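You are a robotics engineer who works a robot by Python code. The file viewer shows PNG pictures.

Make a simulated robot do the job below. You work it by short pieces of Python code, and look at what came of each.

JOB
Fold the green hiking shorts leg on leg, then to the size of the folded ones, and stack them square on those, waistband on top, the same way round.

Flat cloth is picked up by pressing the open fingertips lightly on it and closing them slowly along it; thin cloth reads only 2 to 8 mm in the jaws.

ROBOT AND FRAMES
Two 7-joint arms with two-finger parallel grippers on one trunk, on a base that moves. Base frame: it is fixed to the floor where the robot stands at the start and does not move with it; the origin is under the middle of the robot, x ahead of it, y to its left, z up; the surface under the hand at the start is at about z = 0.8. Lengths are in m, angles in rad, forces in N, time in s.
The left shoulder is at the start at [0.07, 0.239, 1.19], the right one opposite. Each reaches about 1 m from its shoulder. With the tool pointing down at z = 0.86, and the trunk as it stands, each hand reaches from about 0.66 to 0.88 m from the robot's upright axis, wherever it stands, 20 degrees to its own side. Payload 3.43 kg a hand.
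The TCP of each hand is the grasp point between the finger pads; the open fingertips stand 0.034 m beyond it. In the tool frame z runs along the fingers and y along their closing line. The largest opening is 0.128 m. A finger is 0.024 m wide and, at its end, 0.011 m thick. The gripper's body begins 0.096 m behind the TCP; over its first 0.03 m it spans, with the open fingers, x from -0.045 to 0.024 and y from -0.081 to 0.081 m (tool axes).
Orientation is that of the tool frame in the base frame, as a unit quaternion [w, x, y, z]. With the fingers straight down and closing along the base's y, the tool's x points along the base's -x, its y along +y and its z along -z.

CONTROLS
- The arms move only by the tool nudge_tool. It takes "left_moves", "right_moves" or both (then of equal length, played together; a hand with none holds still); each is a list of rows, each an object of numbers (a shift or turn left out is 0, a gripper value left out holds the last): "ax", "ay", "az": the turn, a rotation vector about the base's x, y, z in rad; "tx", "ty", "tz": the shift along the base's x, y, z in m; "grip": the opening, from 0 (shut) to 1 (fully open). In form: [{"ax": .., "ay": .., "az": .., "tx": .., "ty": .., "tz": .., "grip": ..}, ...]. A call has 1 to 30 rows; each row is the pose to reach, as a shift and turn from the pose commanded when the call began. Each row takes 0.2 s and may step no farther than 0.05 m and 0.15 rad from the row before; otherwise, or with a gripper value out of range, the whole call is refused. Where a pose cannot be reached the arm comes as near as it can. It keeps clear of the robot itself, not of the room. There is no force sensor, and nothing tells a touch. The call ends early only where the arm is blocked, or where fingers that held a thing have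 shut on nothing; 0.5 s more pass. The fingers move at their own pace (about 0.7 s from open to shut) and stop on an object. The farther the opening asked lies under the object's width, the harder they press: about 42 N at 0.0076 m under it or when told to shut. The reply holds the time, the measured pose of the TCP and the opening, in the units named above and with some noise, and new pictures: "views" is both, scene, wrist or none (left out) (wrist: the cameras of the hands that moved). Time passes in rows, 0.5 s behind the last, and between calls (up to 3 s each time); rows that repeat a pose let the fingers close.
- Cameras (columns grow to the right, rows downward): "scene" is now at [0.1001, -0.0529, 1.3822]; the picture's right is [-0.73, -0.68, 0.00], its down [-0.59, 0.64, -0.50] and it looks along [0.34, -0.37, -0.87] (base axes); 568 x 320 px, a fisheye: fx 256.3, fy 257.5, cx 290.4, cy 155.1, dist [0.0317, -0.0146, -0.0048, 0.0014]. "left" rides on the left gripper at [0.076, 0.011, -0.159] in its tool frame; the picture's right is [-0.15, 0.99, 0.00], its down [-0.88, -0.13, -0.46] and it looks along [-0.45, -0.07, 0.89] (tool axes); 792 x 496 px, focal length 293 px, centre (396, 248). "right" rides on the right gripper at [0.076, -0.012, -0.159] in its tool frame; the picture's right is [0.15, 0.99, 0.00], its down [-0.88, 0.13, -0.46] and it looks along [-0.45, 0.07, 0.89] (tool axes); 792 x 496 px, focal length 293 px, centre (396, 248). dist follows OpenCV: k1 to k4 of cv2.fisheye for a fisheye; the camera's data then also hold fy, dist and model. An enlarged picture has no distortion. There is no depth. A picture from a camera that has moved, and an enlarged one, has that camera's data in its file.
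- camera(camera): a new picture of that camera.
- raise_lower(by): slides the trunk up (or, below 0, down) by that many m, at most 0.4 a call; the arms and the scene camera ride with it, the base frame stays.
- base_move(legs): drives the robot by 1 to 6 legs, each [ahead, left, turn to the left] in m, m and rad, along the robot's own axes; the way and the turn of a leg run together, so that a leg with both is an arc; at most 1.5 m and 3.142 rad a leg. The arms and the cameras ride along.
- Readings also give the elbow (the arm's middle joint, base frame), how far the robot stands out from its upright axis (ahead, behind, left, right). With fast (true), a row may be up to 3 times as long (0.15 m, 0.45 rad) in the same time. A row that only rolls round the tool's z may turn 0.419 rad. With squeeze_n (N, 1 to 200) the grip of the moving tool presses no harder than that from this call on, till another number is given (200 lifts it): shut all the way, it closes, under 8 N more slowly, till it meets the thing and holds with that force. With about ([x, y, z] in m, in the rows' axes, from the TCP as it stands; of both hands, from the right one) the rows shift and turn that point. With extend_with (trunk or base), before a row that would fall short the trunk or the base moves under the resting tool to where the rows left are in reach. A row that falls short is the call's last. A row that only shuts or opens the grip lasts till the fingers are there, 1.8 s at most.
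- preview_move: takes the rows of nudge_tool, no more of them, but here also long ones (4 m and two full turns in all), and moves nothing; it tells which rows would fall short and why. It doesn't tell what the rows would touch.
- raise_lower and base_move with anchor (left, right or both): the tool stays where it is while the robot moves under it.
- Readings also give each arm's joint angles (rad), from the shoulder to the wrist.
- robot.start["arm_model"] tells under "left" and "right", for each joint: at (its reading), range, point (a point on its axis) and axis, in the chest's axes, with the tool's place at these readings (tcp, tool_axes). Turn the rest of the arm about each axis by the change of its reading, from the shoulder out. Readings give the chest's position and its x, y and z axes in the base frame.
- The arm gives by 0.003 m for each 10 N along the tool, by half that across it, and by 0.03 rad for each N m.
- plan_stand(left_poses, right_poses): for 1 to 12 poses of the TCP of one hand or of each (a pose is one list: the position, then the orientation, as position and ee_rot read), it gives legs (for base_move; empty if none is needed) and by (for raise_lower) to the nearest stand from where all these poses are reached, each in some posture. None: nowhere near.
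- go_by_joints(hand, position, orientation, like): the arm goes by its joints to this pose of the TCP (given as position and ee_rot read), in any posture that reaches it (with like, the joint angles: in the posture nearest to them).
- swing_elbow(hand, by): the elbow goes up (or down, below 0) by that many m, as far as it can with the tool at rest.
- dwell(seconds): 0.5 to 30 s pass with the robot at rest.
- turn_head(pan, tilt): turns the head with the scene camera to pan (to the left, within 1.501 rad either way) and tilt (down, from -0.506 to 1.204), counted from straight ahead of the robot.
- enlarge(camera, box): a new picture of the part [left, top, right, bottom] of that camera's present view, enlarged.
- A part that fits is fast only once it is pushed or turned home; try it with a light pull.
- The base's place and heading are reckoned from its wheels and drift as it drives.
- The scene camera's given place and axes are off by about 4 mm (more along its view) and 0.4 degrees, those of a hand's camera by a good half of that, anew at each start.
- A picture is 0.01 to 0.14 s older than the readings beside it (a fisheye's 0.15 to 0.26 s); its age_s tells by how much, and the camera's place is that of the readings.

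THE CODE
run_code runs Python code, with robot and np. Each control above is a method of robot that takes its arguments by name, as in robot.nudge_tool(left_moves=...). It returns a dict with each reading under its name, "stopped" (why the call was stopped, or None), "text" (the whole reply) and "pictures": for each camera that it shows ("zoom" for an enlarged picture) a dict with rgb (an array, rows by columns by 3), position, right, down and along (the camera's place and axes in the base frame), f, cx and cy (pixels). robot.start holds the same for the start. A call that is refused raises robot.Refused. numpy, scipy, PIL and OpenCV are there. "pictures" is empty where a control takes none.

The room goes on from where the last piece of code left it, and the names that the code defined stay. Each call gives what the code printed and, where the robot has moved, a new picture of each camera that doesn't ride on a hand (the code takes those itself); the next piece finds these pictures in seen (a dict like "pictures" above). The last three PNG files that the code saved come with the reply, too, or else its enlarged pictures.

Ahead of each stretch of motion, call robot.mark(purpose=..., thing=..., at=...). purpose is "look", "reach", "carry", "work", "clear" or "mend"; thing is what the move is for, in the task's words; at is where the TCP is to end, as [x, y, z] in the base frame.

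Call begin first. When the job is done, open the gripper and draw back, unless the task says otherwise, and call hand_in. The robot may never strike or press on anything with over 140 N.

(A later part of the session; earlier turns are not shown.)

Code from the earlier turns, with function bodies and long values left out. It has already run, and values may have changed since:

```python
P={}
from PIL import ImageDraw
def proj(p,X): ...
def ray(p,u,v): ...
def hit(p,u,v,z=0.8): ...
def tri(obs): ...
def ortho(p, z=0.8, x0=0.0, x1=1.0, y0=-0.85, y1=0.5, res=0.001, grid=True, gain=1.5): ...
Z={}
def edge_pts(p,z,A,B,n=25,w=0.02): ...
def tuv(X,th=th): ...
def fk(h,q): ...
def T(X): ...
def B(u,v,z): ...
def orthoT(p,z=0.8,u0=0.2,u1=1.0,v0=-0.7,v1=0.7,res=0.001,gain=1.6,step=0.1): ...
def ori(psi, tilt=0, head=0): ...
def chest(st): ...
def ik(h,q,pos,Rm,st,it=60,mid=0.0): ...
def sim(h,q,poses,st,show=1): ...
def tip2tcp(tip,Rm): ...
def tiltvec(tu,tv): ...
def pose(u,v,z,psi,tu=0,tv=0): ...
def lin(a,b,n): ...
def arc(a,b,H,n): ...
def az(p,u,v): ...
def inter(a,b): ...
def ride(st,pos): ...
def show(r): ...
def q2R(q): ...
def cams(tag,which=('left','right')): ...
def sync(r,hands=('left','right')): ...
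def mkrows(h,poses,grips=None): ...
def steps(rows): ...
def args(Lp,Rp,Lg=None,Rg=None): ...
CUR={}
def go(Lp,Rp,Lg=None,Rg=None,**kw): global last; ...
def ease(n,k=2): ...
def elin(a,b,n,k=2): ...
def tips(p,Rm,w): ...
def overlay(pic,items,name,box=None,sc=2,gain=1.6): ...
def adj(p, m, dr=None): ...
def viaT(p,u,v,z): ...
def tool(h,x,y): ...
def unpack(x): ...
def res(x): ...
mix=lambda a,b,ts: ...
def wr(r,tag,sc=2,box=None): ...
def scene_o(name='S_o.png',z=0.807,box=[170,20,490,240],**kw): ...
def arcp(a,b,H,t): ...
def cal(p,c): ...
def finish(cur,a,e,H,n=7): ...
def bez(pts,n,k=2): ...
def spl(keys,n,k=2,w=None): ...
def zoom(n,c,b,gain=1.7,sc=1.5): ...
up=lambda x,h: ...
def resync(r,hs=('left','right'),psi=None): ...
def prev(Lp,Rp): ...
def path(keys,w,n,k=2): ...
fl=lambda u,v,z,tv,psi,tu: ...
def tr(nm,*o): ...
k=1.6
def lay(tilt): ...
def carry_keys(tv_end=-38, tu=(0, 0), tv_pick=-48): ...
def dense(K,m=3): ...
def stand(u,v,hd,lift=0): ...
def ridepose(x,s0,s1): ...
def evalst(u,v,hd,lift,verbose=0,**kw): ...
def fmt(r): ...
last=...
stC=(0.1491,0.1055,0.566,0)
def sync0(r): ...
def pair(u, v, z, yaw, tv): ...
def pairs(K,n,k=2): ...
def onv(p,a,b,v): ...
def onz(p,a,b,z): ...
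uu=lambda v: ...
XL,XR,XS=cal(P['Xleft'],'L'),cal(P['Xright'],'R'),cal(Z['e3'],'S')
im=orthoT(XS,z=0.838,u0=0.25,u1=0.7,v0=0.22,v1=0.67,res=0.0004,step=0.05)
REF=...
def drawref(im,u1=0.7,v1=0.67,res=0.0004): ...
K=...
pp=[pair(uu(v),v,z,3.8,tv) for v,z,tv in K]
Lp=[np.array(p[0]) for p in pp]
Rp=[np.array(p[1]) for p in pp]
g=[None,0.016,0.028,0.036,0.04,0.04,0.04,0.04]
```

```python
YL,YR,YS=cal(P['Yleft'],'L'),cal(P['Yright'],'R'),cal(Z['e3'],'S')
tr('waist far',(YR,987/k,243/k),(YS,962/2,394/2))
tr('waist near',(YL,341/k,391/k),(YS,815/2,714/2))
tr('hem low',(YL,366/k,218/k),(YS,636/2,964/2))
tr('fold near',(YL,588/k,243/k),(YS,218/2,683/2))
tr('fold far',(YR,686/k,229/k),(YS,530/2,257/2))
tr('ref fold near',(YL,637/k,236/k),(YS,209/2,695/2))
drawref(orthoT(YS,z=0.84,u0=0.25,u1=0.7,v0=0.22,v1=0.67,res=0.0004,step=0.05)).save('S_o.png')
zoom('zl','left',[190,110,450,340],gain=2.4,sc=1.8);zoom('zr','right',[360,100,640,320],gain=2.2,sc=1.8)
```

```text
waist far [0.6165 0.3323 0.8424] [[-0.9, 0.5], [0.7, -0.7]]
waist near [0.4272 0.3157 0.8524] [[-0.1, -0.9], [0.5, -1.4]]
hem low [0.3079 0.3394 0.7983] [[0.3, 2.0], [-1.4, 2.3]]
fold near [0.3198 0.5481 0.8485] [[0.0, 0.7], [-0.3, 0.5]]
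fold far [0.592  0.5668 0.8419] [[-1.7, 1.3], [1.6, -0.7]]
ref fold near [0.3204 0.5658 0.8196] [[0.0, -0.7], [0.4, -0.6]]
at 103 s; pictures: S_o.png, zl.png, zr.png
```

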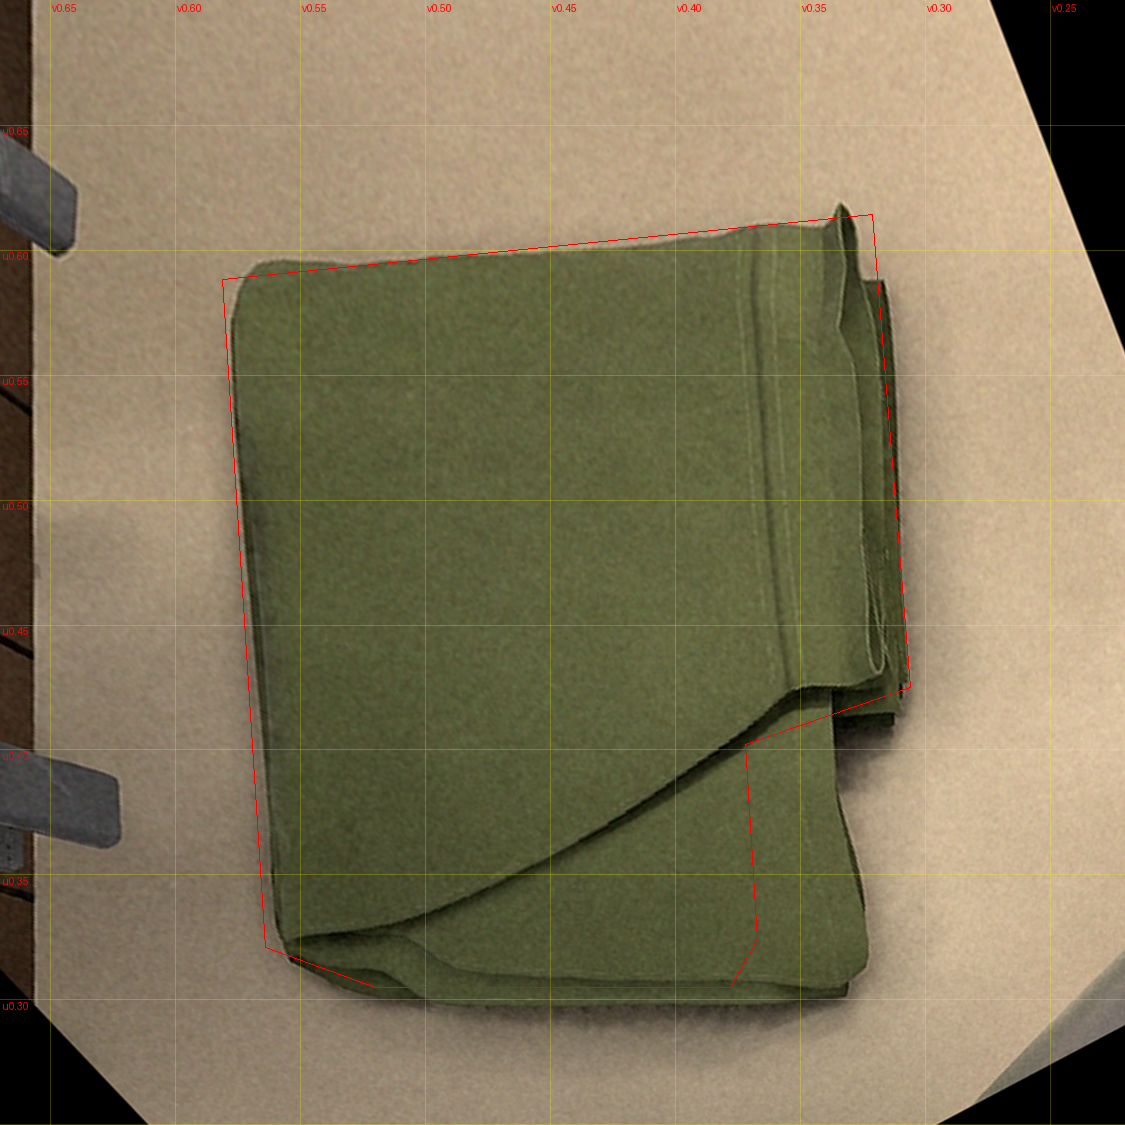

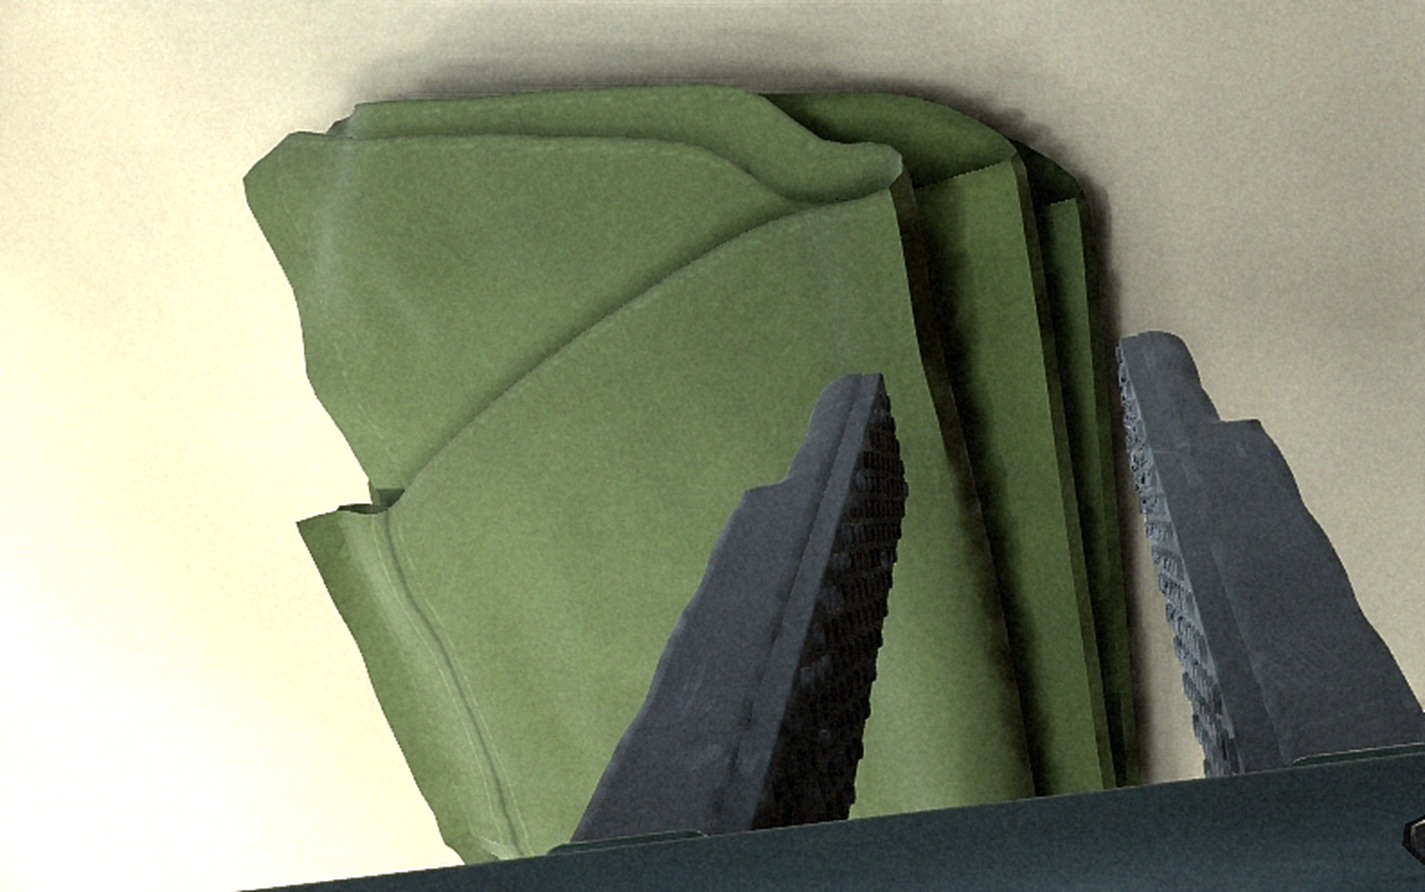

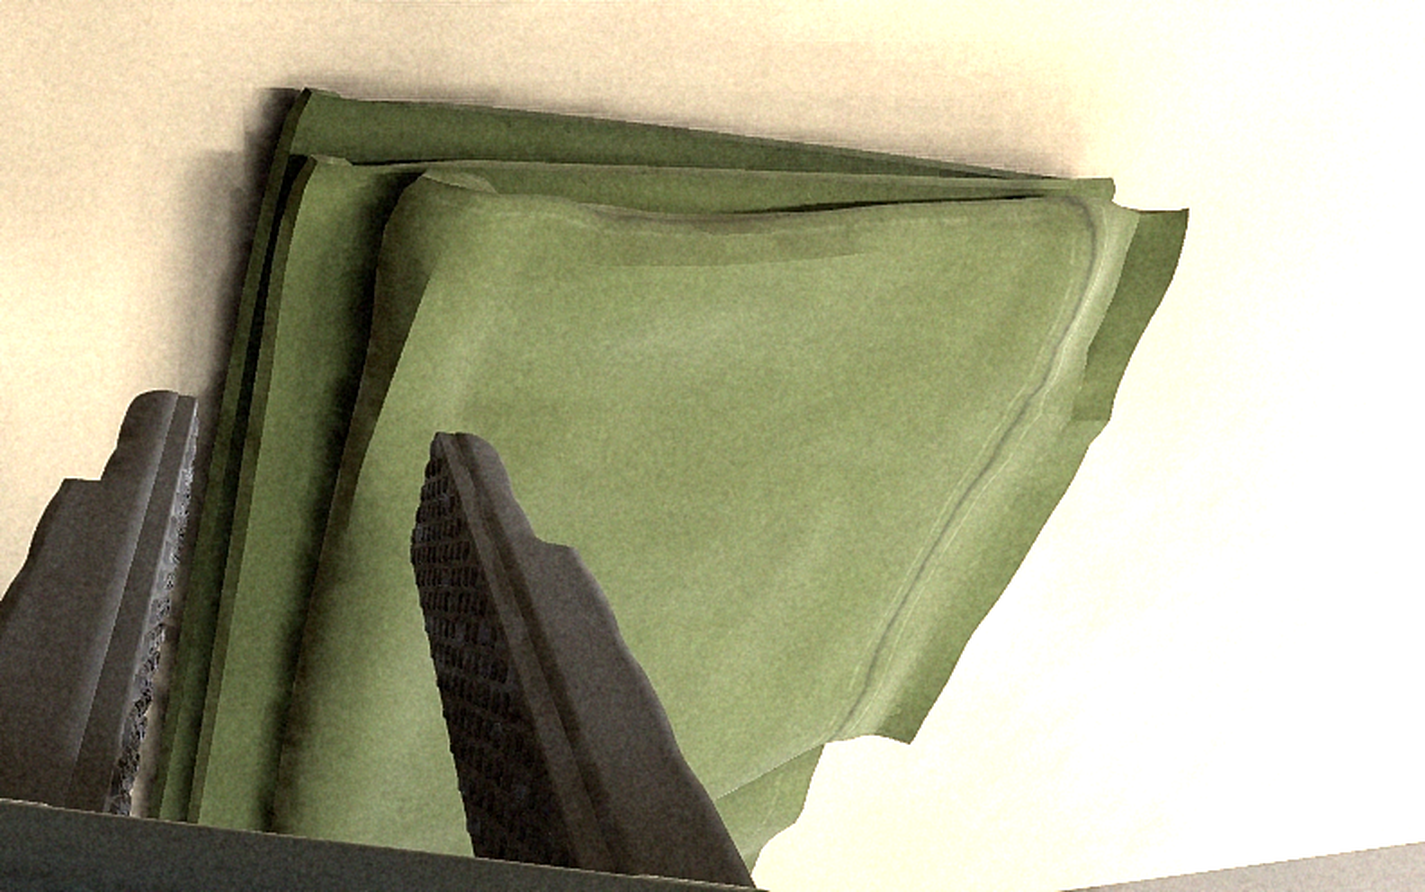

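```python
fL=np.array([0.365,0.59,1.02,4,0,-8]); fR=np.array([0.56,0.585,1.02,-176,-6,-8])
Lp,Rp=elin(CUR['left'],fL,6,1),elin(CUR['right'],fR,6,1); g=list(np.linspace(0.06,0.128,5))+[0.128]
o=sim('left',last['left_joint angles'],[pose(*x) for x in Lp],stC,0); ev=max(T(p[3])[1] for q,e,p in o); print('left elbow v',round(ev,3))
if prev(Lp,Rp) and ev<0.785:
    robot.mark(purpose='clear',thing='stacked green hiking shorts',at=list(pose(*fL)[0]))
    r=go(Lp,Rp,g,g)
    w=cams('Z'); wr({'pictures':w},'Z',sc=1.3)
    zoom('e3','scene',[160,70,350,235],sc=1.8)
```

```text
left elbow v 0.775
{'left_moves': (6, [0.023, 0.042]), 'right_moves': (6, [0.023, 0.042])}
every row is in reach
stopped None
left tcp [0.3645 0.5949 1.0528] tip [0.3644 0.5902 1.0191] open 0.128 elb [0.07 0.78 1.2 ] q [1.573, 0.602, -1.283, 2.011, 1.812, -1.754, 0.684]
right tcp [0.5636 0.59   1.0538] tip [0.5601 0.5851 1.0203] open 0.128 elb [0.67 0.29 1.3 ] q [1.862, 0.234, -1.784, 1.346, -1.121, 1.597, 1.836]
t 104.7 [0.1491, 0.1055, 0.566] [0.1544, 0.1108, 1.1887] [0.75, 0.3, 0.53, 0.39]
left meas-cmd mm [-0.5  0.1 -0.9] rot [ 0.001  0.003 -0.002]
right meas-cmd mm [0.  0.3 0.3] rot [-0.006 -0.002 -0.003]
at 105 s; pictures: scene, left.png, right.png, e3.png
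```

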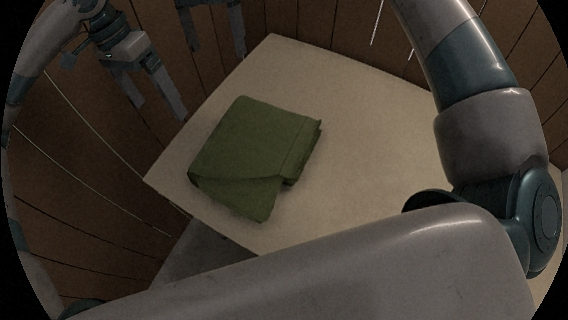

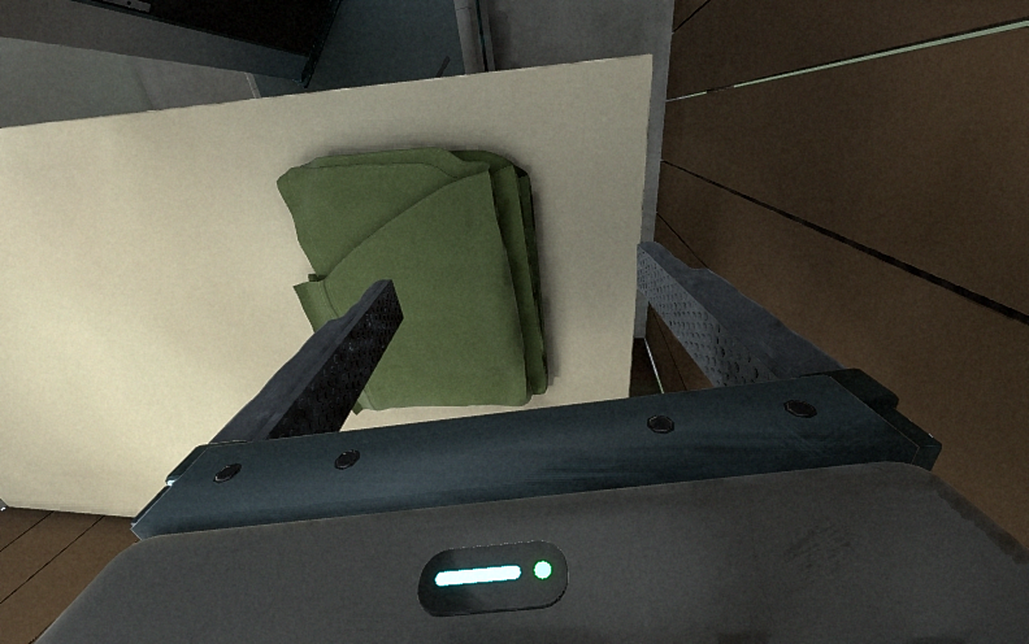

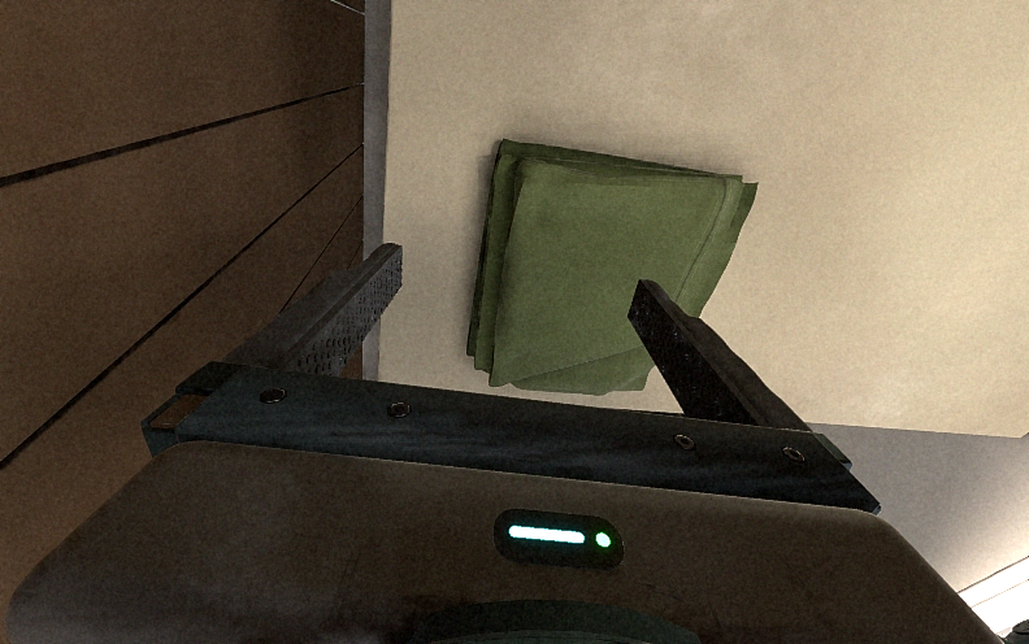

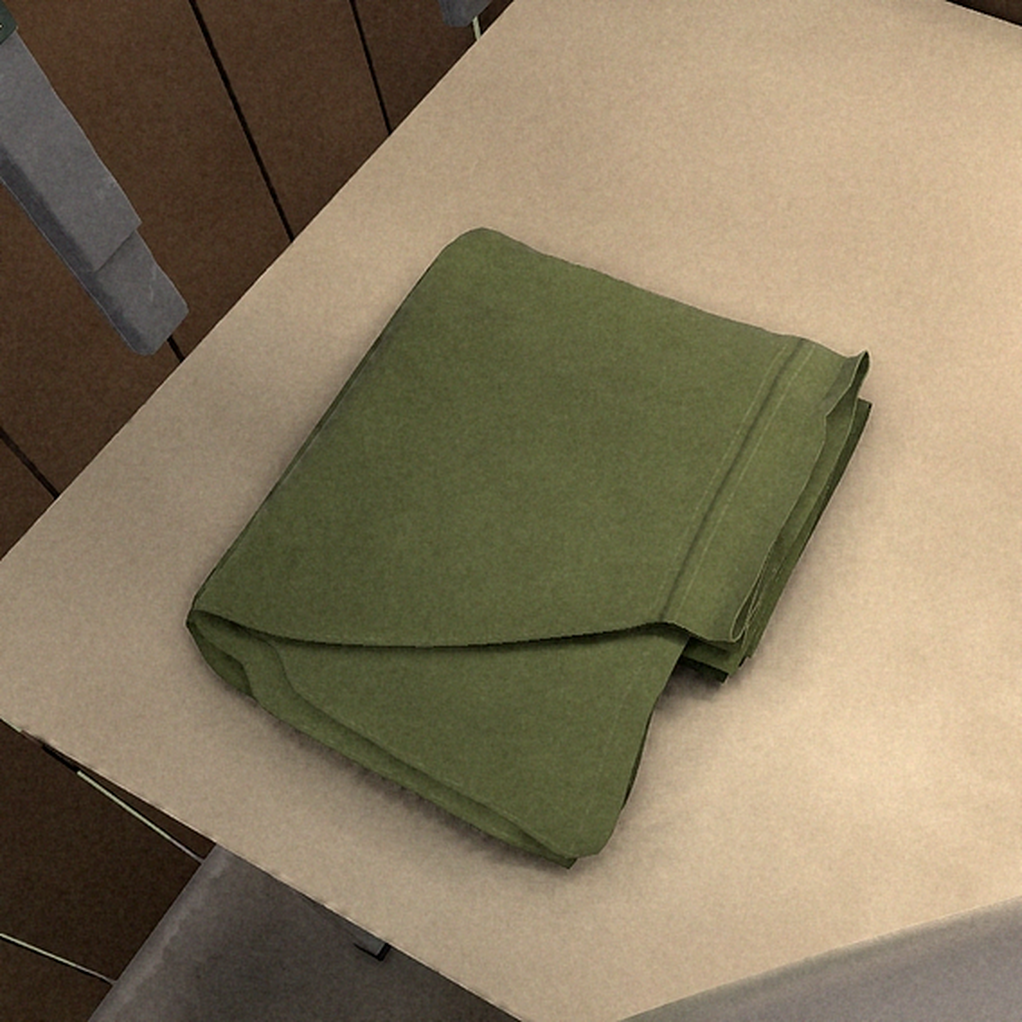

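Request:
hand_in()

```text
Handed in.
```

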